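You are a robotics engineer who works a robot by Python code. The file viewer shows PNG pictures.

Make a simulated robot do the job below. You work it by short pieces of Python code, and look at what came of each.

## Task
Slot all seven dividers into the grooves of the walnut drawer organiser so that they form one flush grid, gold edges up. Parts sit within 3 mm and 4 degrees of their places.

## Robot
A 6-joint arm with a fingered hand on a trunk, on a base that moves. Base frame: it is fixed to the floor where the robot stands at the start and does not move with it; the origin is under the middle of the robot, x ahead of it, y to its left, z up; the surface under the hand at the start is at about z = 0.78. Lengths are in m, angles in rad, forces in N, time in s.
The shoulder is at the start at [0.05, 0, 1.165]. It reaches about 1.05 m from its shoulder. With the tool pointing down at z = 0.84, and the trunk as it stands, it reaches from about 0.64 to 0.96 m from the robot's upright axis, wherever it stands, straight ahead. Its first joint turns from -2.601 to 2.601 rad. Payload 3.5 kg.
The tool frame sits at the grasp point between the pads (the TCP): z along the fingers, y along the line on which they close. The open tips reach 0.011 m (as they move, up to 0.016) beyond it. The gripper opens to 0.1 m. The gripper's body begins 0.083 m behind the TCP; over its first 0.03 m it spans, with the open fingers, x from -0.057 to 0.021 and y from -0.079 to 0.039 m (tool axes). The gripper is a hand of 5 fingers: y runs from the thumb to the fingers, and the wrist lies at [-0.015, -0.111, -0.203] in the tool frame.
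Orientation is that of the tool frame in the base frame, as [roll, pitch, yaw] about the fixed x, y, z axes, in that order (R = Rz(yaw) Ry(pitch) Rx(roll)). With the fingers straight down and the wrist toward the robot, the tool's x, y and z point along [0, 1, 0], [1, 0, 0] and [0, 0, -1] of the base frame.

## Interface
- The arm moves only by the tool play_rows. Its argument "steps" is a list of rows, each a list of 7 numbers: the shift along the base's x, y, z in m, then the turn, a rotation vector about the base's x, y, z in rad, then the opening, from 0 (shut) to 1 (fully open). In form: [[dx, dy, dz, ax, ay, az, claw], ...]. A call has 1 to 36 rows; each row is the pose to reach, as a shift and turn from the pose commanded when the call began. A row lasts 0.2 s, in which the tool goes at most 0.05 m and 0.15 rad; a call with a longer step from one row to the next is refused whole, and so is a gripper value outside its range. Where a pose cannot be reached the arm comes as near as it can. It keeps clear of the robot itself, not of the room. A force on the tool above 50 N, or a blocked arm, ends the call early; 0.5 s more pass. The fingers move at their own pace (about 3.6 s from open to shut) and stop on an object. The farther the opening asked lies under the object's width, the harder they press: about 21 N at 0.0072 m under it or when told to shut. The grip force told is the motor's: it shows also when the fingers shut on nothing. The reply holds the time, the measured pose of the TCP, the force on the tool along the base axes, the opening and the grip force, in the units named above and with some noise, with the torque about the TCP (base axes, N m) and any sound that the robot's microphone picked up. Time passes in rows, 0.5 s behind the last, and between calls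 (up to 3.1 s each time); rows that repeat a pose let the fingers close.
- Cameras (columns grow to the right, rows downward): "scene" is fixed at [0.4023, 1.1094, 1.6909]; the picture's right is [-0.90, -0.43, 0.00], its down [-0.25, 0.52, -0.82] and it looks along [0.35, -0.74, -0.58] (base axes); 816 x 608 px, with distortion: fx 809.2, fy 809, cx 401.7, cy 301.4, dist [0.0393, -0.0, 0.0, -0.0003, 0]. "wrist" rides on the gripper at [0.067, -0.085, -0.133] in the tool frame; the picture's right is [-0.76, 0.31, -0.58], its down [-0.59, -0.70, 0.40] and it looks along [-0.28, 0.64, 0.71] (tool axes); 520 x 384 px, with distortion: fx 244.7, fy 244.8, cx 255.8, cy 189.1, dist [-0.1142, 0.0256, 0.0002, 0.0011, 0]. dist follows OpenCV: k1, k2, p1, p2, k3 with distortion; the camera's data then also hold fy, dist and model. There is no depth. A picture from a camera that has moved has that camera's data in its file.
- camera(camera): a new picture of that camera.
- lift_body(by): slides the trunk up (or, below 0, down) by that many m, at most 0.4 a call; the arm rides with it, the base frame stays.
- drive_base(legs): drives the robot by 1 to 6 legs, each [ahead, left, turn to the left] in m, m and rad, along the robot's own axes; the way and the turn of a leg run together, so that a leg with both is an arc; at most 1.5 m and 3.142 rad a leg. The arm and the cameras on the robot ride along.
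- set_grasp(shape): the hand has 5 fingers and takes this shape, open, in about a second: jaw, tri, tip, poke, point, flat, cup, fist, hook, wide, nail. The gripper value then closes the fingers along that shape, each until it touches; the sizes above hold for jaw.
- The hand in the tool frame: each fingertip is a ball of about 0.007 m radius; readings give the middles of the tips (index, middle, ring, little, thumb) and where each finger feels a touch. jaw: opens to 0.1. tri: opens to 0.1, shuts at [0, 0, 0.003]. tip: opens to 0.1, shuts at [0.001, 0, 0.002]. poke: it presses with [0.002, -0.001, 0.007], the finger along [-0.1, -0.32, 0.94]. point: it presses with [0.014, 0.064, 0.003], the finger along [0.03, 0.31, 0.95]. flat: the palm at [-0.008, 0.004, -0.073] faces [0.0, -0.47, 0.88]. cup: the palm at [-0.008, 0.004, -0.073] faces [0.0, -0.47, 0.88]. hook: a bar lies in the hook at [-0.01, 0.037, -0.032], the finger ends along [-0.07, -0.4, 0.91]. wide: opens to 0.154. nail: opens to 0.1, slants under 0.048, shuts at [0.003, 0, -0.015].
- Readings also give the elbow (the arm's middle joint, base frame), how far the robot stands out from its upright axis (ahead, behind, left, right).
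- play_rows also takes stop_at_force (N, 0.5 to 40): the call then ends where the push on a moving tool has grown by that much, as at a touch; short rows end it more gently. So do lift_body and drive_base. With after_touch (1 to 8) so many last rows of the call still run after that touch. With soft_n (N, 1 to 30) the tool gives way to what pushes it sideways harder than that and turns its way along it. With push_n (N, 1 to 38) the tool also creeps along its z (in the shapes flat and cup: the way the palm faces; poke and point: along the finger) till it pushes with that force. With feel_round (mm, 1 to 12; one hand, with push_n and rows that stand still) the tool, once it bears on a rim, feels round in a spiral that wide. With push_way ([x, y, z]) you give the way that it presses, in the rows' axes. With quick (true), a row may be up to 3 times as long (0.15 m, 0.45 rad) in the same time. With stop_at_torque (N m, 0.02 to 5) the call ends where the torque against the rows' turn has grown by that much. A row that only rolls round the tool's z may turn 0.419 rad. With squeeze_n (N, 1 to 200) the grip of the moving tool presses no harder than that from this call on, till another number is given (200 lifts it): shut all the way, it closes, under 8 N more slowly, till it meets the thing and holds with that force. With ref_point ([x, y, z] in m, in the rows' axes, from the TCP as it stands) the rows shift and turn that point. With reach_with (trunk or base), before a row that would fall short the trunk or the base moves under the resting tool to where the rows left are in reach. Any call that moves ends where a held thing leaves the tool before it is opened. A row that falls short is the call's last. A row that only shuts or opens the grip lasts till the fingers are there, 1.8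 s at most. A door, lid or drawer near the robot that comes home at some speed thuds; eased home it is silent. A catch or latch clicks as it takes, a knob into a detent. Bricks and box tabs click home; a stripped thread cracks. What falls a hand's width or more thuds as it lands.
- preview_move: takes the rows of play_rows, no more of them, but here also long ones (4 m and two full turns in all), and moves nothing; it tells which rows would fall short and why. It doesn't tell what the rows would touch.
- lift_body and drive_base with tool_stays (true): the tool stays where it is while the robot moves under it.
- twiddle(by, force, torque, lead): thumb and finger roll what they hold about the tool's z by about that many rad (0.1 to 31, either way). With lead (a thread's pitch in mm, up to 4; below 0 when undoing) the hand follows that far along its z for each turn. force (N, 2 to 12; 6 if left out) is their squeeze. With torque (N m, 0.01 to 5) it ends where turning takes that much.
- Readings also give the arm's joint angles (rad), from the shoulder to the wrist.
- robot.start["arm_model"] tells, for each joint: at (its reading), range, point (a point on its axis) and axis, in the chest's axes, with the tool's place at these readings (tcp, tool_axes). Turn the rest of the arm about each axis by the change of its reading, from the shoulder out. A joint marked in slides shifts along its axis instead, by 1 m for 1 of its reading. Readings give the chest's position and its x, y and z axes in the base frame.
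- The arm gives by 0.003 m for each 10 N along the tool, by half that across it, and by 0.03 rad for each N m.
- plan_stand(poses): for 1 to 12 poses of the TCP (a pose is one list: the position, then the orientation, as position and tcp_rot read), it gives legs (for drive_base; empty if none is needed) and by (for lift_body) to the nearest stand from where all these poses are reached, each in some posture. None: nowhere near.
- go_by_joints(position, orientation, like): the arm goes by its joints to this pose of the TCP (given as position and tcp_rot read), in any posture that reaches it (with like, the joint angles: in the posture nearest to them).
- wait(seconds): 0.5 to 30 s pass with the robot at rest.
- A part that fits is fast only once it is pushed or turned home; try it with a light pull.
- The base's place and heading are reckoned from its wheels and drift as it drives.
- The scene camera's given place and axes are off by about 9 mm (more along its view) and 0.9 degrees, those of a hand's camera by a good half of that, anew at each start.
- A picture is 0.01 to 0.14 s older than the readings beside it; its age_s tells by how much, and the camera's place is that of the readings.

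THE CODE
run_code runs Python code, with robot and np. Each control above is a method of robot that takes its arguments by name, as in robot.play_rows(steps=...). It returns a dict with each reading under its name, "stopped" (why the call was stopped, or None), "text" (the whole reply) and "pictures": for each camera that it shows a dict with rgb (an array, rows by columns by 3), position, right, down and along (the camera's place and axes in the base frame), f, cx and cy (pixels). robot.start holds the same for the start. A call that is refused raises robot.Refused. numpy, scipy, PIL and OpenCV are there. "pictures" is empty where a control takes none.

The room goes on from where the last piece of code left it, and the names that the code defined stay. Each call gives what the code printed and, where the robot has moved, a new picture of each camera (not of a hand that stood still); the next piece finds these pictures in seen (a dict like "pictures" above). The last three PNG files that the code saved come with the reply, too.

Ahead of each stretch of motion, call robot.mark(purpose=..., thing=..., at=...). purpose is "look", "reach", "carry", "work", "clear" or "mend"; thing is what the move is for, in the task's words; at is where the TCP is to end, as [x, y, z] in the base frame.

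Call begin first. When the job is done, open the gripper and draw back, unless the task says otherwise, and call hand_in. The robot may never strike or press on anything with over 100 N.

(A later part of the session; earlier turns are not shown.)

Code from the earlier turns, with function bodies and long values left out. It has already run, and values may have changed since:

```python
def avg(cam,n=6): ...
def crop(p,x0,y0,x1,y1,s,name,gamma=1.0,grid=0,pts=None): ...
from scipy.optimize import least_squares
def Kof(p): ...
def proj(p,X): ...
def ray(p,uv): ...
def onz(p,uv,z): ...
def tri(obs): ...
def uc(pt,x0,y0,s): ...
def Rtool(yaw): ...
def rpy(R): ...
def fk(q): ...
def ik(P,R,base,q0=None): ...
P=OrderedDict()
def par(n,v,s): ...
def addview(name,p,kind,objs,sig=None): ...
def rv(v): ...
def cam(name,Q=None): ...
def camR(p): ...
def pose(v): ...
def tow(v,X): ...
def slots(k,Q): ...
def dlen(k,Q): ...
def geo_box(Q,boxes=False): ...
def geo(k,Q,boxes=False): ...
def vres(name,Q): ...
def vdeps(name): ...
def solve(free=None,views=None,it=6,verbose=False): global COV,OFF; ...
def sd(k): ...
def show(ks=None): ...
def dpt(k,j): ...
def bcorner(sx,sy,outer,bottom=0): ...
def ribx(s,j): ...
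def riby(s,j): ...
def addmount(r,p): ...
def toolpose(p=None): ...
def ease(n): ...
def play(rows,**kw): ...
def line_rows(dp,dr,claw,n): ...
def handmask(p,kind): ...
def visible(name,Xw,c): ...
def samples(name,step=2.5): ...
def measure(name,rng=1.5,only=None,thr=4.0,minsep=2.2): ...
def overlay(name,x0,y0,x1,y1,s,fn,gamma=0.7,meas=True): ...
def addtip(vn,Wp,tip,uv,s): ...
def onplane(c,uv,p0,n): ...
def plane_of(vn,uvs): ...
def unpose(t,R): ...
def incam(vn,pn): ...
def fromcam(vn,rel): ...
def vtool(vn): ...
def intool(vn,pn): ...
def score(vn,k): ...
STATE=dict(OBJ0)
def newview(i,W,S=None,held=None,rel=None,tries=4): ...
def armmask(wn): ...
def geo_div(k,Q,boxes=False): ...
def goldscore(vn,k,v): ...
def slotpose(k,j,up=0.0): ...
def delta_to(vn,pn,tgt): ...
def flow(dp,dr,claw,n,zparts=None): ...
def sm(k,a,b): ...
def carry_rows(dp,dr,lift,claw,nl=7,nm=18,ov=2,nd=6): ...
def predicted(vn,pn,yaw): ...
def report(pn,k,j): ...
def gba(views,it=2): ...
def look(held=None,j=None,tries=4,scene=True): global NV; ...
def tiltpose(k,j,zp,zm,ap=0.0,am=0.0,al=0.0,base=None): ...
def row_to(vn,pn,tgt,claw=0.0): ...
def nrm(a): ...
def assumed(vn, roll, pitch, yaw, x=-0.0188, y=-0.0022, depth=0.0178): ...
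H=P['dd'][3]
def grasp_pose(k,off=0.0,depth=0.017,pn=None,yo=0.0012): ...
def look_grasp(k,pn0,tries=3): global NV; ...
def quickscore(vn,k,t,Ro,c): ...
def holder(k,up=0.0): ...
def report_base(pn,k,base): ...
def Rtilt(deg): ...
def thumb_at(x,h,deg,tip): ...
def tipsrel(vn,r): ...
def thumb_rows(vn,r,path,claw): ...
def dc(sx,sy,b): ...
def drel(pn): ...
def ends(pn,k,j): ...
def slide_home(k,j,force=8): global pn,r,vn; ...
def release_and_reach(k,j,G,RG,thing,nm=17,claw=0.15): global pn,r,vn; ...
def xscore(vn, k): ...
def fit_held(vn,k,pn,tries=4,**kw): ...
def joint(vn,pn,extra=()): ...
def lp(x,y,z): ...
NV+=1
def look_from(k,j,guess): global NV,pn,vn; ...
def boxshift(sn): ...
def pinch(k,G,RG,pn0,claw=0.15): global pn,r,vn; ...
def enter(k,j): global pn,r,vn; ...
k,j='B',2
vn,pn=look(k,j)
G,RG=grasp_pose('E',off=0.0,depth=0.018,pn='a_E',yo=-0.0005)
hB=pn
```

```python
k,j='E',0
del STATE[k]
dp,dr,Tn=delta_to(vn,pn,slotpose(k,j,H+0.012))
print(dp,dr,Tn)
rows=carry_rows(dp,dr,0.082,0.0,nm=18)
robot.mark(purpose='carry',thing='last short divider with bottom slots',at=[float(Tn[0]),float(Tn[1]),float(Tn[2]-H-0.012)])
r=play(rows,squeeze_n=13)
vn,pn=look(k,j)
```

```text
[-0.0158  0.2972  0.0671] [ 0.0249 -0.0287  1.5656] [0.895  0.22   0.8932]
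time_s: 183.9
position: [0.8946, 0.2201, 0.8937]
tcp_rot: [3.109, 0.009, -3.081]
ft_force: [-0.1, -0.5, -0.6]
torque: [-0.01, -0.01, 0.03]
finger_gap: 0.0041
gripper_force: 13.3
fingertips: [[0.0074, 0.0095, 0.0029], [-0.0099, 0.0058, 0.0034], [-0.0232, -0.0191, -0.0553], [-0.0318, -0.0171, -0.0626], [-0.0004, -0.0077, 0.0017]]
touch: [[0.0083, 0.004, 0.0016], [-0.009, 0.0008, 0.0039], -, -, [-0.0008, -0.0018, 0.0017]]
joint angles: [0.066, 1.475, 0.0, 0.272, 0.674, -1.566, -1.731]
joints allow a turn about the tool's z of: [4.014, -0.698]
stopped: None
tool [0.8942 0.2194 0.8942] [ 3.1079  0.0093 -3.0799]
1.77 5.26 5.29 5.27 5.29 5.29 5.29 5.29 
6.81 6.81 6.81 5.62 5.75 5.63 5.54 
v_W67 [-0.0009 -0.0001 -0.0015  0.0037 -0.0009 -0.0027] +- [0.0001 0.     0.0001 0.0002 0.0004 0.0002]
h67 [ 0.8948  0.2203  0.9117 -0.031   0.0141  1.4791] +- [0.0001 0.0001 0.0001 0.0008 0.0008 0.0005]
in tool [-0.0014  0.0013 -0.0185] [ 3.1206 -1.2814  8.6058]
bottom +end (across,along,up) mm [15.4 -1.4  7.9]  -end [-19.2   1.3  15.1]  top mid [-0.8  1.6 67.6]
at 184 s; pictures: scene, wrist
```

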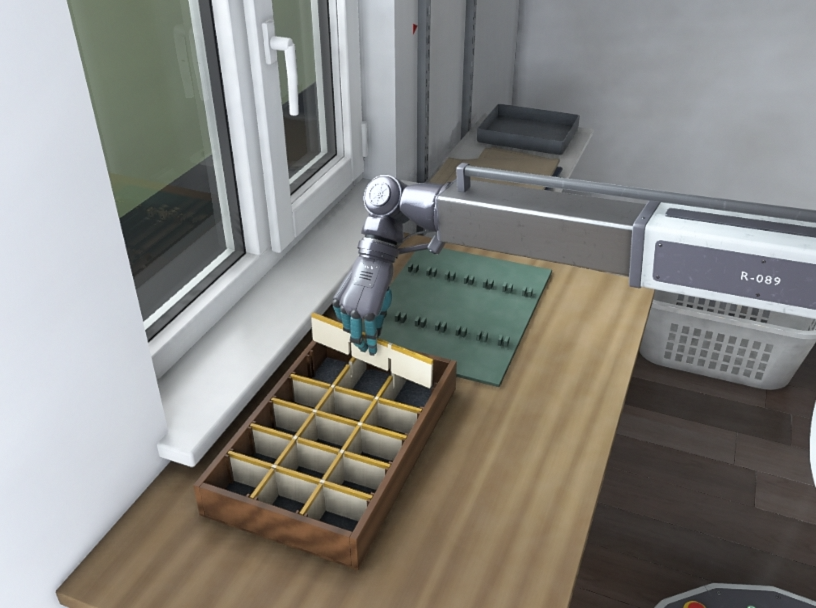

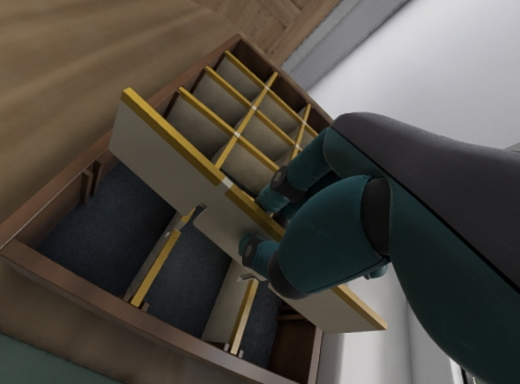

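```python
q=np.array(row_to(vn,pn,tiltpose(k,j,0.005,0.005)))
print(q)
r=play(line_rows(q[:3],q[3:6],0.0,5))
vn,pn=look(k,j)
```

```text
[ 0.0011  0.001  -0.0064  0.0158  0.0317  0.1533  0.    ]
time_s: 185.4
position: [0.8958, 0.2208, 0.8857]
tcp_rot: [3.086, -0.026, -2.929]
ft_force: [0.7, -0.5, -0.6]
torque: [0.01, 0.02, -0.01]
finger_gap: 0.0041
gripper_force: 13.2
fingertips: [[0.0074, 0.0095, 0.0029], [-0.0099, 0.0058, 0.0034], [-0.0232, -0.0191, -0.0553], [-0.0318, -0.0171, -0.0626], [-0.0004, -0.0077, 0.0017]]
touch: [[0.0079, 0.004, 0.0022], [-0.0093, 0.0009, 0.0033], -, -, [-0.0006, -0.002, 0.0022]]
joint angles: [0.059, 1.466, 0.0, 0.298, 0.668, -1.681, -1.831]
joints allow a turn about the tool's z of: [4.014, -0.349]
stopped: None
tool [0.8964 0.2208 0.8881] [ 3.0881 -0.025  -2.9275]
5.15 5.15 5.15 5.15 5.15 5.15 5.15 5.15 
6.58 6.58 6.58 5.71 5.32 5.41 5.31 
v_W68 [-0.0022 -0.0007 -0.0016  0.0053 -0.0028 -0.0015] +- [0.0001 0.     0.0001 0.0003 0.0004 0.0002]
h68 [ 0.8964  0.2212  0.9057  0.0033 -0.0021  1.6342] +- [0.0001 0.0001 0.0001 0.0008 0.0008 0.0006]
in tool [-0.0014  0.0012 -0.0185] [ 3.103  -1.2782  8.5186]
bottom +end (across,along,up) mm [-0.1  0.   5.7]  -end [0.4 0.  5.2]  top mid [ 0.1 -0.1 61.6]
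at 185 s; pictures: scene, wrist
```

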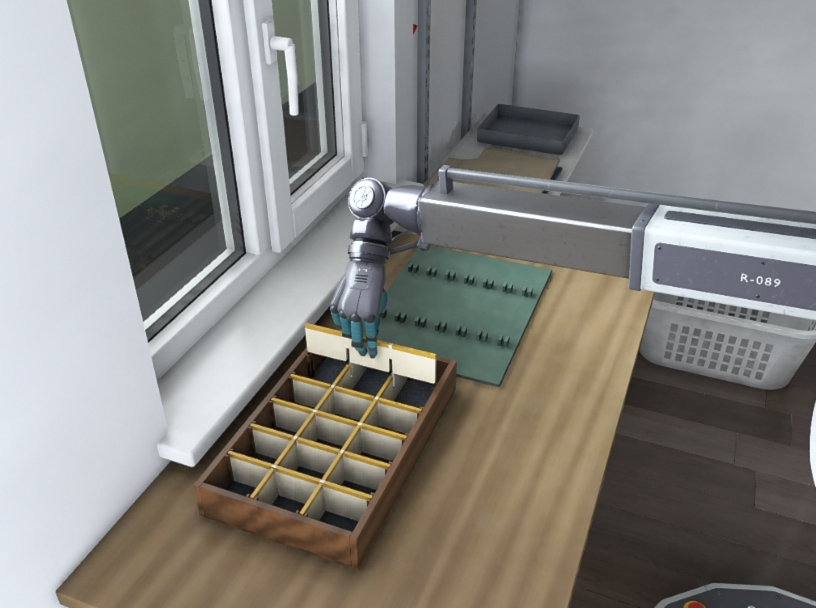

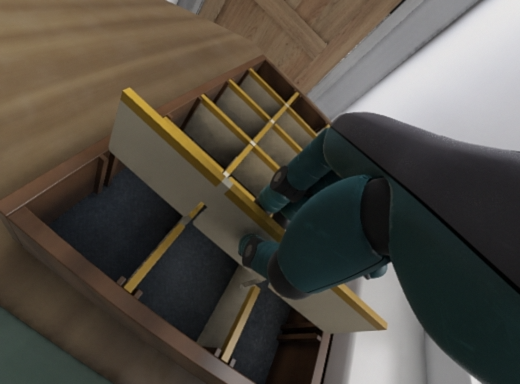

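```python
enter(k,j)
slide_home(k,j)
```

```text
time_s: 186.5
position: [0.8955, 0.221, 0.8755]
tcp_rot: [3.087, -0.024, -2.93]
ft_force: [-0.4, 0.5, 3.5]
torque: [-0.01, -0.04, -0.02]
finger_gap: 0.0041
gripper_force: 13.4
fingertips: [[0.008, 0.0078, 0.0019], [-0.0068, 0.0064, 0.0038], [-0.0232, -0.0191, -0.0553], [-0.0318, -0.0171, -0.0626], [-0.0032, -0.008, 0.0023]]
touch: [[0.0081, 0.0021, 0.0017], [-0.0069, 0.0027, 0.0043], -, -, [-0.0032, -0.0017, 0.0029]]
joint angles: [0.059, 1.45, 0.0, 0.298, 0.668, -1.669, -1.84]
joints allow a turn about the tool's z of: [4.014, -0.349]
stopped: None
tool [0.8952 0.2208 0.8765] [ 3.0867 -0.0245 -2.9299]
1.75 3.44 3.49 3.45 3.3 3.47 4.57 4.49 
7.03 5.51 7.03 5.37 7.03 5.37 6.05 
v_W69 [-0.0007 -0.0001 -0.0014  0.0041  0.0004  0.    ] +- [0.0001 0.     0.0001 0.0003 0.0004 0.0002]
h69 [0.8979 0.2238 0.8987 0.0401 0.0521 1.8169] +- [0.0001 0.0001 0.0001 0.0007 0.0008 0.0005]
in tool [-0.0033  0.0032 -0.0231] [ 6.4243  0.9258 -1.8987]
bottom +end (across,along,up) mm [-21.5  -2.1   3. ]  -end [19.8  1.9 -5.9]  top mid [ 2.5 -1.7 54.6]
Traceback (most recent call last):
  File "code88", line 2, in <module>
    slide_home(k,j)
    ~~~~~~~~~~^^^^^
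  File "code49", line 8, in slide_home
    assert X[:,2].max()<-0.004 and np.abs(X[:,0]).max()<0.002,X
           ^^^^^^^^^^^^^^^^^^^^^^^^^^^^^^^^^^^^^^^^^^^^^^^^^^
AssertionError: [[-0.0215 -0.0021  0.003 ]
 [ 0.0198  0.0019 -0.0059]]
at 186 s; pictures: scene, wrist
```

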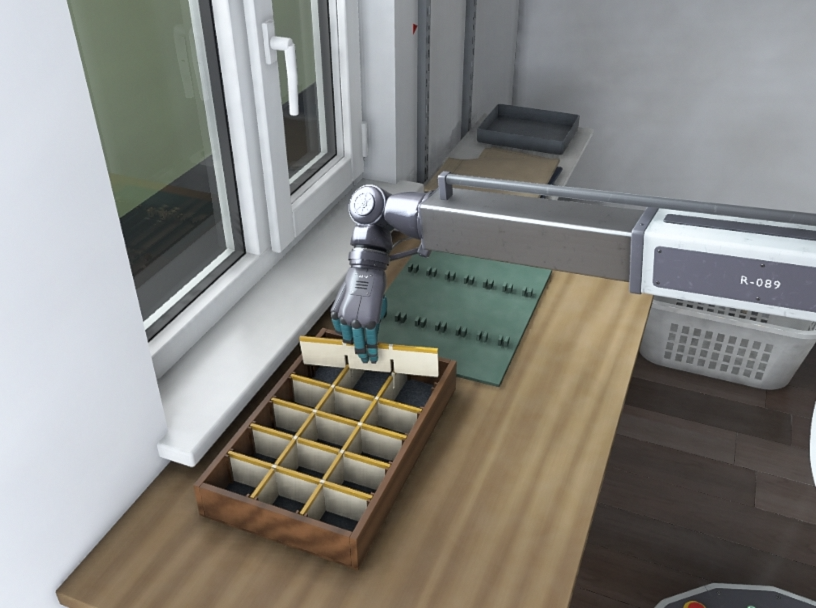

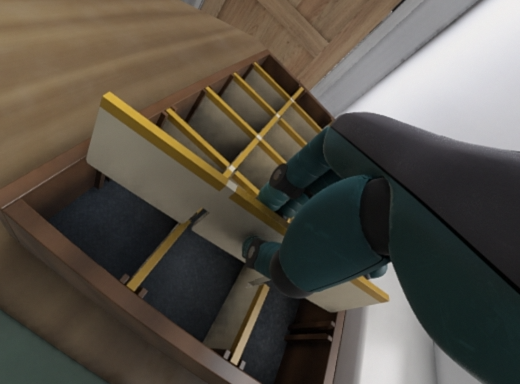

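```python
vn,pn=look(k,j)
overlay(vn,0,40,420,384,2.5,'ov.png')
overlay('S%d'%NV,270,290,470,440,5,'ov2.png')
```

```text
5.24 5.24 5.24 5.24 5.24 5.24 5.24 5.24 
6.92 5.85 5.95 5.62 5.94 5.27 5.46 
v_W70 [-0.0007 -0.0001 -0.0014  0.0041  0.0005  0.    ] +- [0.0001 0.     0.0001 0.0003 0.0004 0.0002]
h70 [0.8979 0.2238 0.8987 0.0402 0.0521 1.8169] +- [0.0001 0.0001 0.0001 0.0007 0.0008 0.0005]
in tool [-0.0033  0.0032 -0.0231] [ 6.4237  0.926  -1.8991]
bottom +end (across,along,up) mm [-21.5  -2.1   3. ]  -end [19.8  1.9 -5.9]  top mid [ 2.5 -1.7 54.6]
at 186 s; pictures: ov.png, ov2.png
```

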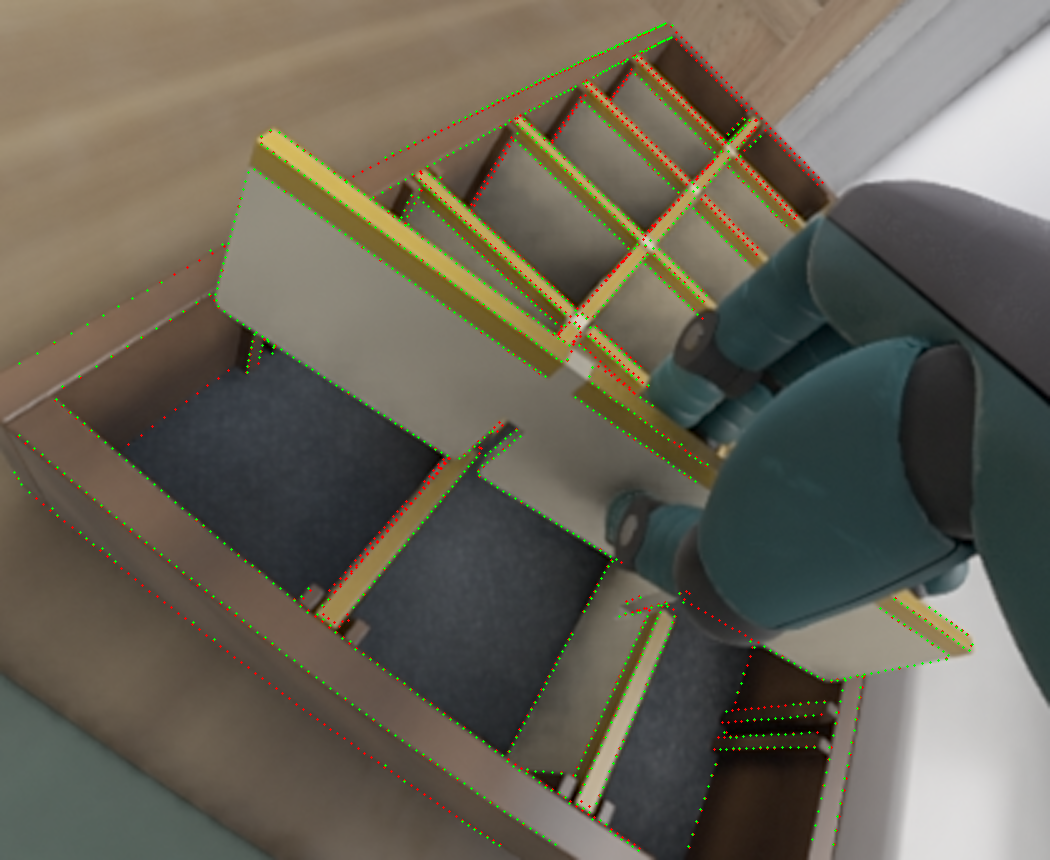

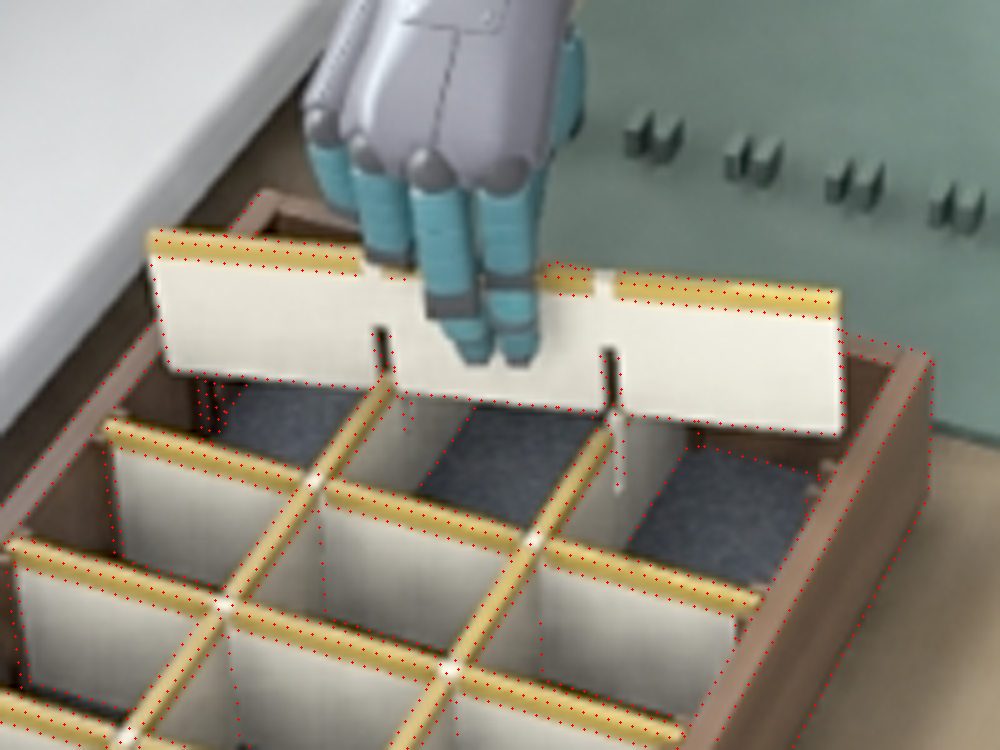

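```python
q=np.array(row_to(vn,pn,tiltpose(k,j,0.008,0.008)));print(q)
T,R=vtool(vn)
robot.mark(purpose='mend',thing='last short divider, turned in the fingers',at=[float(x) for x in T+q[:3]])
kk=np.arange(1,9);s=sm(kk,2,8);z=0.011*sm(kk,0,3)+(q[2]-0.011)*sm(kk,4,8)
rows=[[q[0]*a,q[1]*a,b]+list(q[3:6]*a)+[0.0] for a,b in zip(s,z)]
r=play(rows)
vn,pn=look(k,j)
```

```text
[-0.0012 -0.0007  0.0093  0.0588 -0.0306 -0.1845  0.    ]
time_s: 188.5
position: [0.8945, 0.2212, 0.8823]
tcp_rot: [3.033, 0.016, -3.118]
ft_force: [0.6, -0.1, -0.6]
torque: [-0.03, -0.01, 0.02]
finger_gap: 0.0022
gripper_force: 13.1
fingertips: [[0.0081, 0.0089, 0.0033], [-0.0085, 0.0054, 0.0035], [-0.0232, -0.0191, -0.0553], [-0.0318, -0.0171, -0.0626], [0.0008, -0.0079, 0.0034]]
touch: [[0.0092, 0.0043, 0.002], [-0.0065, 0.0014, 0.0037], -, -, [0.0002, -0.0024, 0.0028]]
joint angles: [0.087, 1.447, 0.0, 0.269, 0.754, -1.545, -1.747]
joints allow a turn about the tool's z of: [4.014, -0.698]
stopped: None
tool [0.8931 0.2205 0.8831] [ 3.0319  0.0181 -3.1157]
1.31 2.4 2.33 2.21 2.44 2.61 2.69 2.91 
3.94 3.7 3.7 3.73 3.6 3.62 3.67 
v_W71 [ 0.0003 -0.001  -0.0012  0.0073 -0.0009  0.0004] +- [0.0001 0.     0.0001 0.0002 0.0004 0.0002]
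h71 [ 0.8937  0.2254  0.9005 -0.0123  0.1285  1.4132] +- [0.0001 0.0002 0.0002 0.0018 0.0045 0.0019]
in tool [-0.0007  0.0071 -0.0172] [14.1862  0.4567 10.5073]
bottom +end (across,along,up) mm [21.7  0.5 -0.7]  -end [-27.4   5.9   2.3]  top mid [ 4.4  2.4 56.4]
at 188 s; pictures: scene, wrist
```

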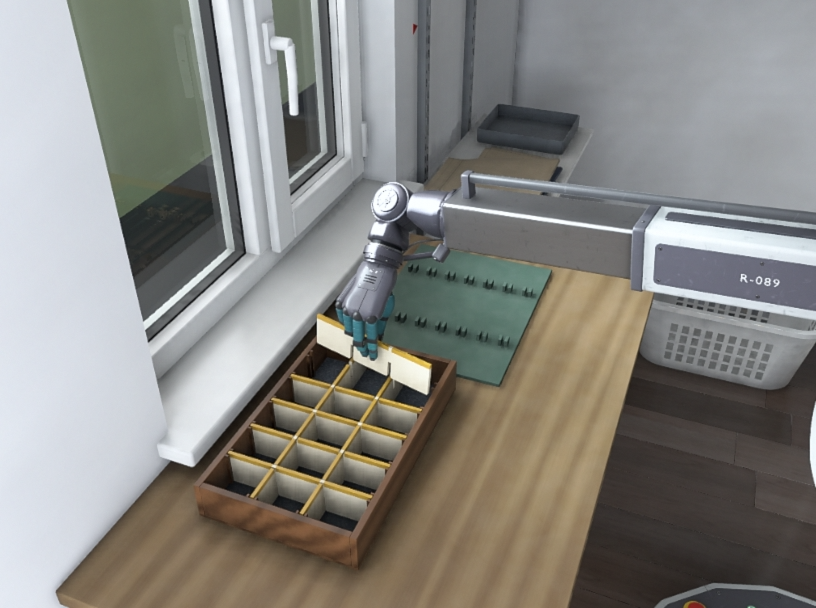

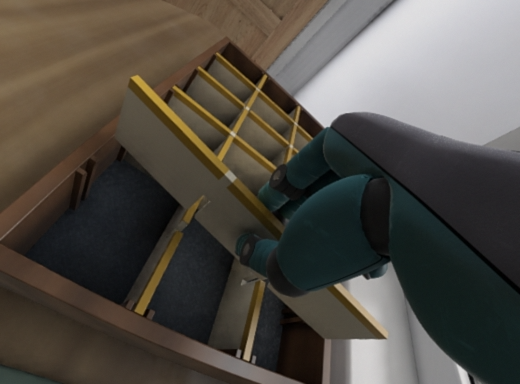

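```python
vn,pn=look(k,j,tries=10)
overlay(vn,0,40,420,384,2.5,'ov.png')
overlay('S%d'%NV,270,290,470,440,5,'ov2.png')
print(P['dd'], {kk_:v for kk_,v in P.items() if not kk_.startswith(('v_','h','d_'))})
```

```text
3.15 5.1 5.1 5.1 5.1 5.1 5.1 5.1 5.1 5.1 5.1 5.1 5.1 5.1 
6.42 6.42 6.42 5.32 5.36 5.23 5.42 
v_W72 [ 0.0003 -0.001  -0.0012  0.0073 -0.0008  0.0004] +- [0.0001 0.     0.0001 0.0002 0.0004 0.0002]
h72 [ 0.8928  0.218   0.9052 -0.0039 -0.0955  1.3929] +- [0.0001 0.0001 0.0001 0.0007 0.0008 0.0006]
in tool [ 0.0003  0.0004 -0.0227] [ 1.3547 -0.3757 11.7248]
bottom +end (across,along,up) mm [29.1 -1.1  4.7]  -end [-24.7   5.4   5.8]  top mid [-2.9  3.7 61.1]
[0.2266 0.3702 0.0053 0.0561 0.006  0.0069] {'sc': array([ 0.0003,  0.0078, -0.004 ,  0.0085, -0.0149,  0.0012]), 'wc': array([ 0.0019,  0.002 ,  0.0109, -0.0067, -0.0082,  0.0036]), 'sci': array([-0.0011, -4.2038, -0.9792, -0.0111]), 'wci': array([ 0.0019, -0.0228, -0.8584,  0.0006]), 'box': array([0.8886, 0.345 , 0.8442, 0.0012, 0.0009, 0.0616]), 'bd': array([ 0.1145,  0.1866,  0.0095,  0.0617,  0.0561,  0.0061,  0.005 ,  0.0051, -0.0002,  0.076 ,  0.062 ]), 'dd': array([0.2266, 0.3702, 0.0053, 0.0561, 0.006 , 0.0069]), 'g_D': array([ 0.7877, -0.0864,  0.8444,  0.0004, -0.0666,  0.0691]), 'e_E': array([ 0.7467, -0.089 ,  0.8442,  0.    , -0.0934,  0.0704]), 'f_D': array([ 0.7617, -0.0771,  0.805 , -0.0036, -1.5718,  0.051 ]), 'pred': array([0.8531, 0.3411, 0.9052, 0.0662, 0.0125, 0.1332]), 'p_A': array([ 0.8845,  0.4066,  0.8451,  0.0017, -0.0009,  1.6317]), 'a_E': array([ 0.911 , -0.0783,  0.8444, -0.0001,  0.0026,  0.0704]), 'p_D': array([ 0.8925,  0.2833,  0.8455, -0.0053, -0.0013,  1.6367]), 'p_L2': array([ 0.8499,  0.3423,  0.8452, -0.0014, -0.0005,  0.0606]), 'bx': array([0.8886, 0.345 , 0.8442, 0.0012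, 0.0009, 0.0617]), 'p_L1': array([0.9264, 0.3473, 0.8452, 0.0018, 0.0002, 0.0588]), 'p_C': array([ 0.8809,  0.468 ,  0.8454,  0.0031, -0.0043,  1.6313]), 'p_B': array([0.8882, 0.3448, 0.8451, 0.    , 0.    , 1.6328])}
at 188 s; pictures: ov.png, ov2.png
```

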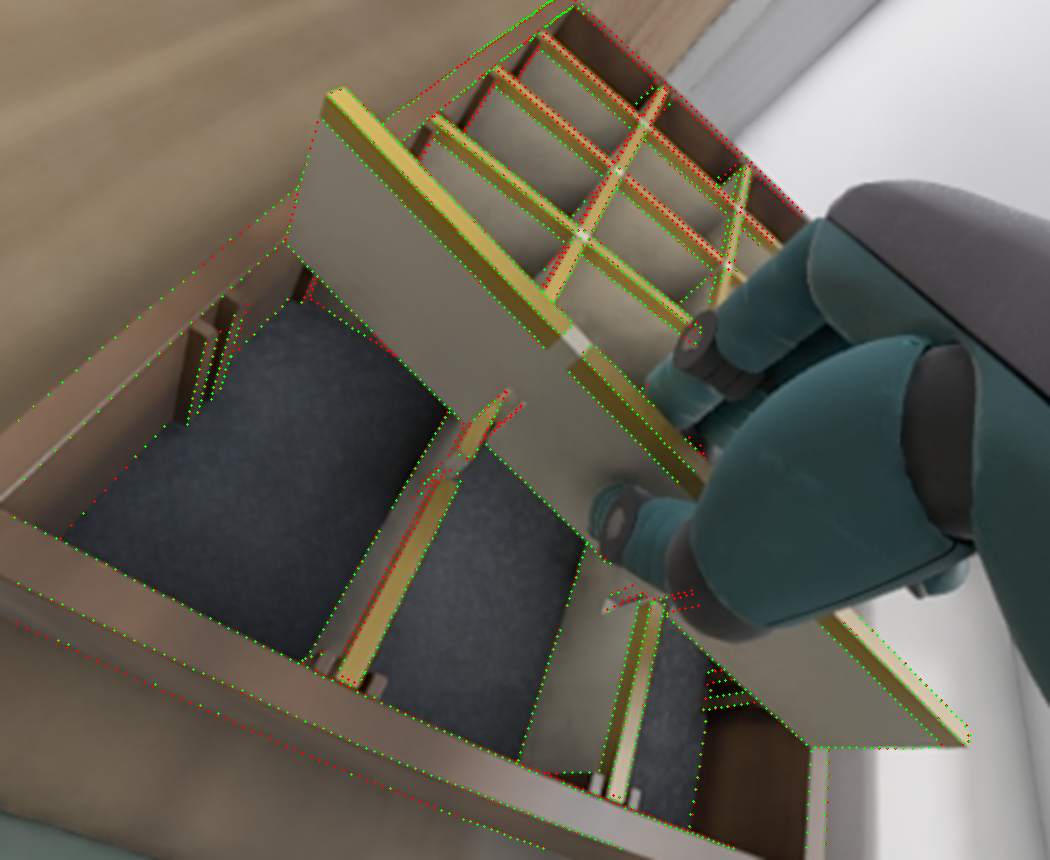

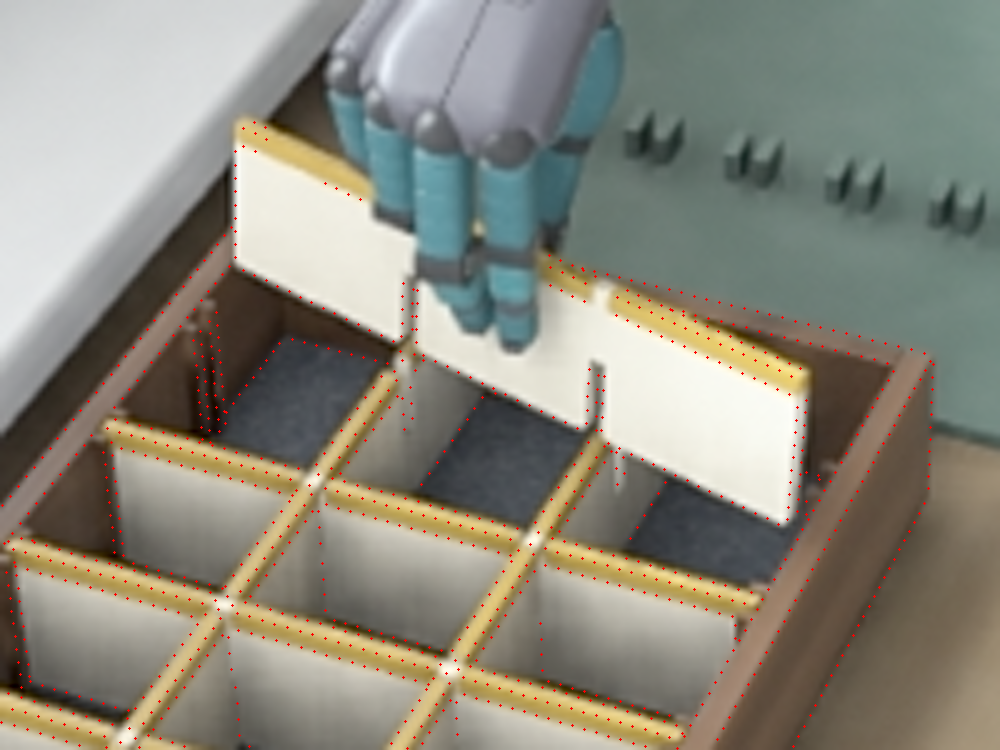

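```python
overlay('W72',60,140,220,270,7,'ov.png')
overlay('W72',220,250,350,370,8,'ov2.png')
overlay('W68',70,130,230,260,7,'ov3.png')
```

```text
at 188 s; pictures: ov.png, ov2.png, ov3.png
```

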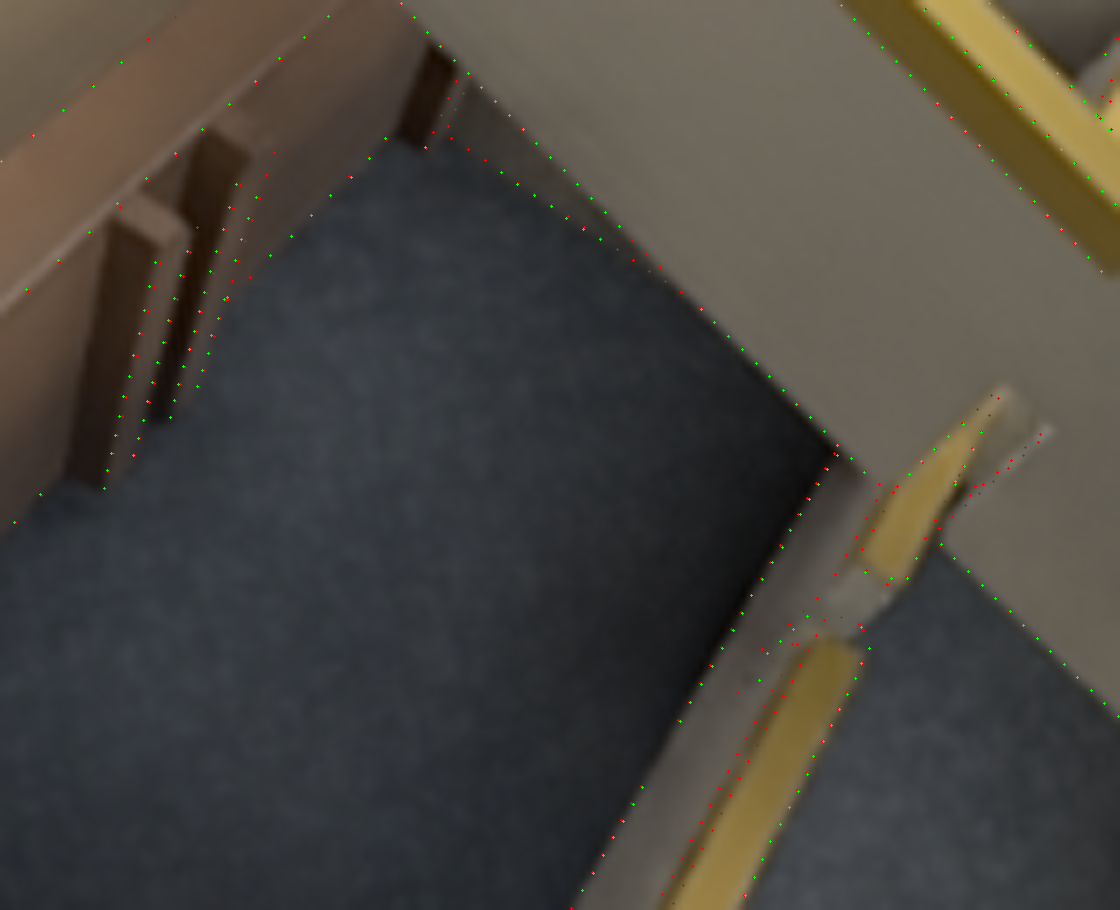

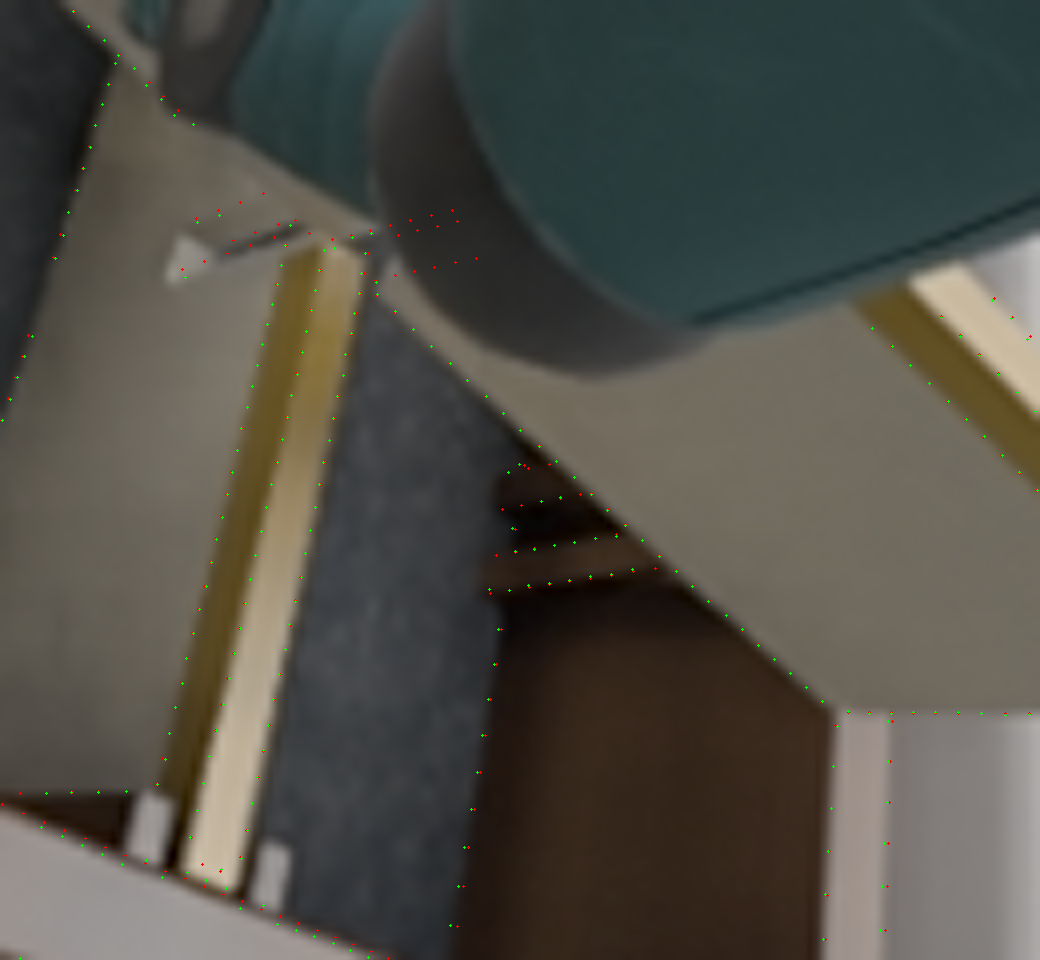

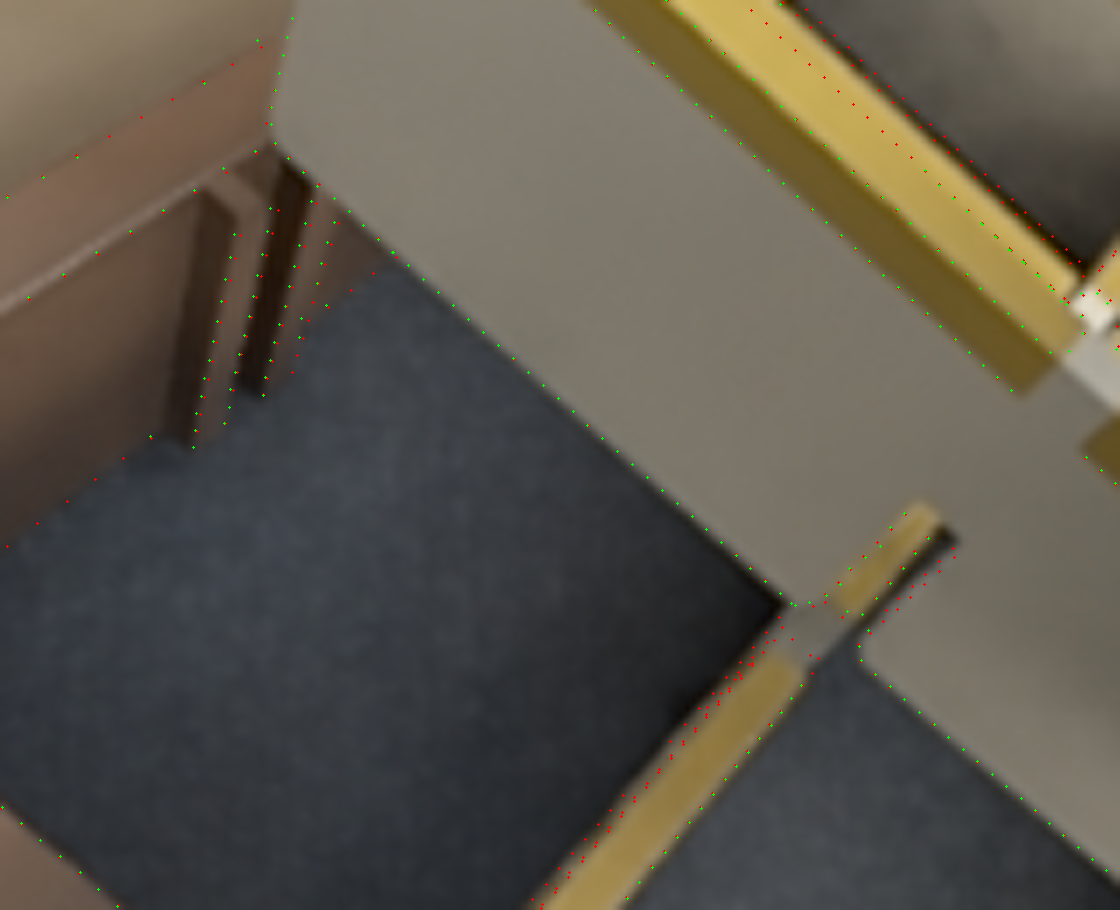

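```python
ts,Rs=slotpose('E',0)
def backp(view,uv,up):
    c=cam(view)
    f=lambda x:proj(c,(ts+Rs@np.array([x[0],x[1],up]))[None])[0]-uv
    return 1000*least_squares(f,[0,0],x_scale=1e-3).x
def z2(x0,y0,s,X,Y): return np.array([x0+(X+.5)/s-.5,y0+(Y+.5)/s-.5])
for nm,XY in [('L2 far a',(866,555)),('L2 far b',(905,581)),('L2 near a',(818,634)),('L2 near b',(866,652))]:
    print(nm,backp('W72',z2(60,140,7,*XY),0.001))
for nm,XY in [('rib near in-wall',(142,190)),('rib near in-tip',(190,228)),('rib far in-wall',(205,126)),('rib far in-tip',(250,160))]:
    print(nm,backp('W72',z2(60,140,7,*XY),-0.002),backp('W72',z2(60,140,7,*XY),0.0))
for nm,XY in [('L1 near a',(325,243)),('L1 near b',(365,257))]:
    print(nm,backp('W72',z2(220,250,8,*XY),0.001))
for nm,XY in [('L2 far a',(828,600)),('L2 far b',(855,620)),('L2 near a',(772,650)),('L2 near b',(806,676))]:
    print('W68',nm,backp('W68',z2(70,130,7,*XY),0.001))
for kk_ in ('L1','L2'):
    print(kk_,1000*((tow(P['p_'+kk_],[[0,-0.124,0]])-ts)@Rs))
```

```text
L2 far a [ 4.2527 40.9605]
L2 far b [ 4.1345 36.1436]
L2 near a [-6.2351 41.4468]
L2 near b [-5.1507 36.3907]
rib near in-wall [ -3.5416 114.8063] [ -4.6719 114.218 ]
rib near in-tip [ -4.0766 109.5038] [ -5.2    108.9841]
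rib far in-wall [  5.6771 115.2491] [  4.4277 114.6552]
rib far in-tip [  5.3406 110.1955] [  4.0956 109.6669]
L1 near a [ -6.0702 -34.7411]
L1 near b [ -5.1954 -39.795 ]
W68 L2 far a [ 3.1655 40.0313]
W68 L2 far b [ 3.479  36.4319]
W68 L2 near a [-5.6848 41.0484]
W68 L2 near b [-5.412  36.6073]
L1 [[ -0.0255 -37.5173   0.9117]]
L2 [[-0.3241 38.9712  1.241 ]]
at 188 s; pictures: none, as the robot has not moved
```

```python
q=np.array(row_to(vn,pn,tiltpose(k,j,0.0045,0.0045,-0.0003,-0.0003)));print(q)
T,R=vtool(vn)
robot.mark(purpose='mend',thing='last short divider, turned in the fingers',at=[float(x) for x in T+q[:3]])
r=play(line_rows(q[:3],q[3:6],0.0,6))
vn,pn=look(k,j,tries=6)
```

```text
[ 0.003   0.0008 -0.0006 -0.0941  0.0103  0.2393  0.    ]
time_s: 190.5
position: [0.897, 0.2201, 0.8819]
tcp_rot: [3.126, -0.01, -2.876]
ft_force: [0.0, -0.4, -0.7]
torque: [0.02, -0.03, 0.02]
finger_gap: 0.0019
gripper_force: 13.0
fingertips: [[0.0081, 0.0089, 0.0033], [-0.0075, 0.0061, 0.0044], [-0.0232, -0.0191, -0.0553], [-0.0318, -0.0171, -0.0626], [-0.0009, -0.0076, 0.0027]]
touch: [[0.009, 0.0041, 0.002], [-0.0066, 0.0012, 0.0032], -, -, [-0.0003, -0.0026, 0.0026]]
joint angles: [0.051, 1.466, 0.0, 0.3, 0.628, -1.684, -1.878]
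joints allow a turn about the tool's z of: [4.189, -0.349]
stopped: None
tool [0.8958 0.2192 0.8817] [ 3.1255 -0.0086 -2.8752]
5.33 5.33 5.33 5.33 5.33 5.33 5.33 5.3 5.22 5.33 
6.74 5.9 6.74 5.64 6.14 5.57 5.55 
v_W73 [ 0.     -0.     -0.      0.0059 -0.0021 -0.0028] +- [0.0001 0.     0.0001 0.0003 0.0004 0.0001]
h73 [0.8966 0.2198 0.9051 0.0047 0.0056 1.6479] +- [0.0001 0.0001 0.0001 0.0008 0.0008 0.0005]
in tool [-0.0001  0.0004 -0.0227] [ 1.482  -0.1004 10.6873]
bottom +end (across,along,up) mm [-3.5 -0.   5.3]  -end [-0.   0.   4.4]  top mid [-1.4 -0.2 61. ]
at 191 s; pictures: scene, wrist
```

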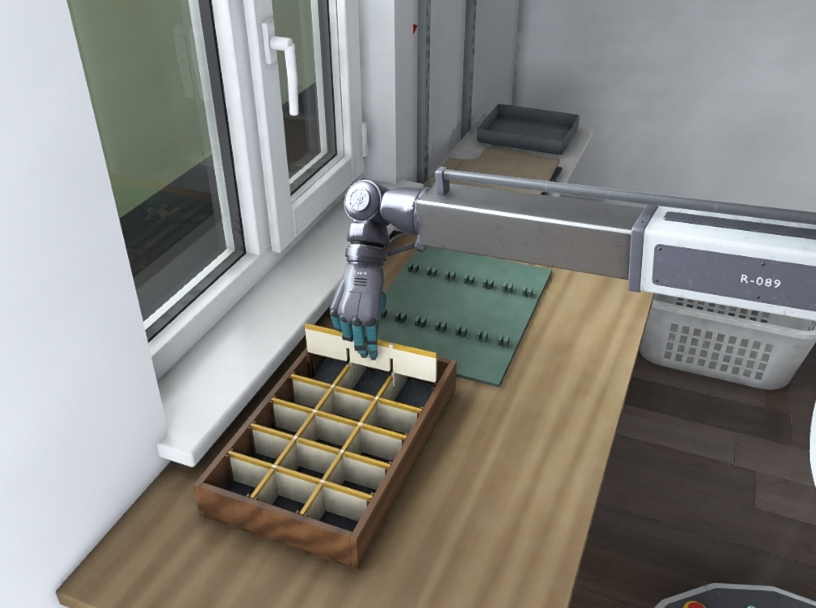

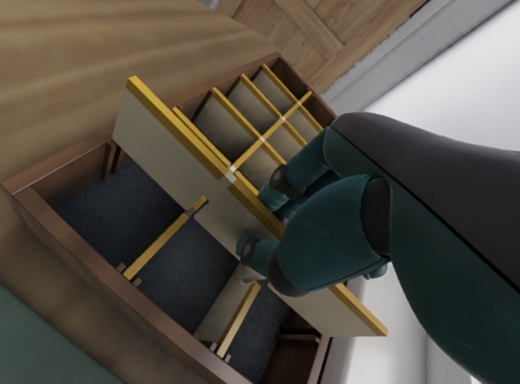

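```python
T,R=vtool(vn)
robot.mark(purpose='carry',thing='last short divider with bottom slots',at=[float(T[0]),float(T[1]+0.0015),float(T[2]-0.060)])
r=play([row_to(vn,pn,tiltpose(k,j,z,z,-0.0002,-0.0002)) for z in (0.004,0.003,0.0015,-0.0005,-0.003)],stop_at_force=2.5)
vn,pn=look(k,j,tries=6)
```

```text
time_s: 191.9
position: [0.8976, 0.2219, 0.8742]
tcp_rot: [3.124, 0.001, -2.884]
ft_force: [0.4, 0.0, -1.0]
torque: [0.0, -0.03, 0.05]
finger_gap: 0.0019
gripper_force: 12.8
fingertips: [[0.0081, 0.0089, 0.0033], [-0.0075, 0.0061, 0.0044], [-0.0232, -0.0191, -0.0553], [-0.0318, -0.0171, -0.0626], [0.0012, -0.0084, 0.0037]]
touch: [[0.0095, 0.0042, 0.0017], [-0.0066, 0.0011, 0.0044], -, -, [0.0002, -0.003, 0.0028]]
joint angles: [0.049, 1.456, 0.0, 0.298, 0.632, -1.663, -1.881]
joints allow a turn about the tool's z of: [4.014, -0.349]
stopped: None
tool [0.8963 0.2221 0.8739] [ 3.1232 -0.0017 -2.8851]
5.32 5.32 5.32 5.32 5.32 5.32 5.32 5.32 5.32 5.32 
6.74 6.74 6.74 5.62 5.59 5.56 5.59 
v_W74 [-0.0008 -0.0012 -0.0001  0.0049 -0.0031 -0.0018] +- [0.0001 0.     0.0001 0.0003 0.0004 0.0002]
h74 [ 0.896   0.2214  0.8971 -0.0057  0.0021  1.6429] +- [0.0001 0.0001 0.0001 0.0008 0.0008 0.0005]
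in tool [ 0.0001  0.0004 -0.0227] [ 1.442  -0.2904 10.46  ]
bottom +end (across,along,up) mm [-1.1 -0.1 -3.8]  -end [ 1.2 -0.1 -2.3]  top mid [ 0.2  0.3 53. ]
at 192 s; pictures: scene, wrist
```

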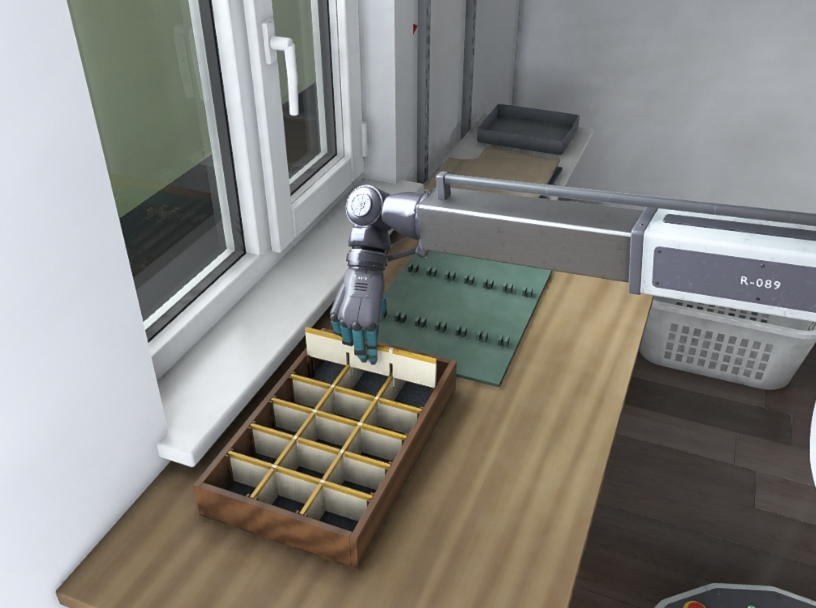

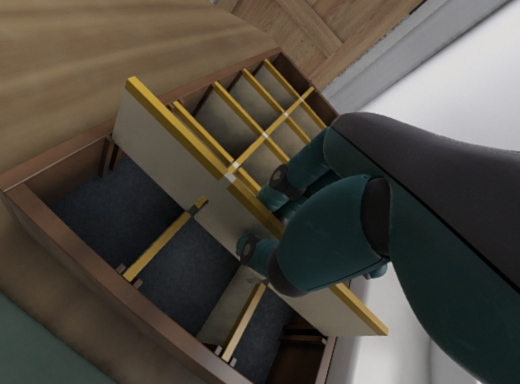

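```python
r=play([row_to(vn,pn,tiltpose(k,j,z,z,-0.0002,-0.0002)) for z in (-0.005,-0.008,-0.012)],stop_at_force=3)
vn,pn=look(k,j,tries=6)
slide_home(k,j,force=6)
```

```text
time_s: 193.0
position: [0.8973, 0.2209, 0.8663]
tcp_rot: [3.113, -0.012, -2.898]
ft_force: [-0.8, -0.7, -0.1]
torque: [0.03, 0.0, 0.0]
finger_gap: 0.0022
gripper_force: 13.4
fingertips: [[0.0081, 0.0089, 0.0033], [-0.0075, 0.0061, 0.0044], [-0.0232, -0.0191, -0.0553], [-0.0318, -0.0171, -0.0626], [0.0012, -0.0084, 0.0037]]
touch: [[0.0093, 0.0042, 0.0017], [-0.0069, 0.001, 0.0037], -, -, [0.0001, -0.0026, 0.0031]]
joint angles: [0.051, 1.443, 0.0, 0.302, 0.641, -1.658, -1.871]
joints allow a turn about the tool's z of: [4.014, -0.349]
stopped: None
tool [0.8969 0.2216 0.8653] [ 3.1116 -0.013  -2.8989]
5.39 5.39 5.39 5.39 5.39 5.39 5.39 5.39 5.39 5.39 
6.75 6.75 6.75 5.63 5.78 5.64 5.81 
v_W75 [-0.0014 -0.0002 -0.0003  0.0048 -0.004  -0.0023] +- [0.0001 0.     0.0001 0.0003 0.0004 0.0002]
h75 [ 0.8955  0.2221  0.8884 -0.0126  0.0139  1.63  ] +- [0.0001 0.0001 0.0001 0.0008 0.0008 0.0006]
in tool [ 0.0008  0.0011 -0.0228] [ 2.7411 -1.2822 10.3675]
bottom +end (across,along,up) mm [  0.4  -0.1 -13.3]  -end [ -0.1  -0.  -10.3]  top mid [ 1.   0.7 44.3]
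time_s: 195.2
position: [0.8977, 0.2205, 0.8204]
tcp_rot: [3.097, -0.014, -2.899]
ft_force: [-1.3, -1.4, 3.0]
torque: [0.0, 0.05, -0.01]
finger_gap: 0.0043
gripper_force: 12.8
fingertips: [[0.0081, 0.0089, 0.0033], [-0.01, 0.0059, 0.0041], [-0.0232, -0.0191, -0.0553], [-0.0318, -0.0171, -0.0626], [0.0018, -0.0069, 0.0016]]
touch: [[0.0085, 0.0042, 0.0013], [-0.0089, 0.0013, 0.004], -, -, [-0.0004, -0.0021, 0.0025]]
joint angles: [0.056, 1.384, 0.0, 0.311, 0.653, -1.621, -1.908]
joints allow a turn about the tool's z of: [4.014, -0.175]
stopped: None
tool [0.8977 0.2207 0.8217] [ 3.097  -0.0132 -2.8995]
5.44 5.44 5.44 5.44 5.41 5.41 5.44 5.39 
7.63 7.63 6.69 7.15 5.87 5.71 6.01 
v_W76 [-0.0011 -0.0004 -0.0014  0.0065  0.0001 -0.0018] +- [0.0001 0.     0.     0.0002 0.0003 0.0002]
h76 [0.8963 0.2215 0.8445 0.     0.0058 1.6313] +- [0.0001 0.0002 0.0002 0.0018 0.002  0.0017]
in tool [ 0.0007  0.0017 -0.0235] [ 3.1808 -0.9023 10.2864]
bottom +end (across,along,up) mm [ -0.   -0.1 -55.8]  -end [ -0.3  -0.1 -55.6]  top mid [ 0.3 -0.   0.4]
at 195 s; pictures: scene, wrist
```

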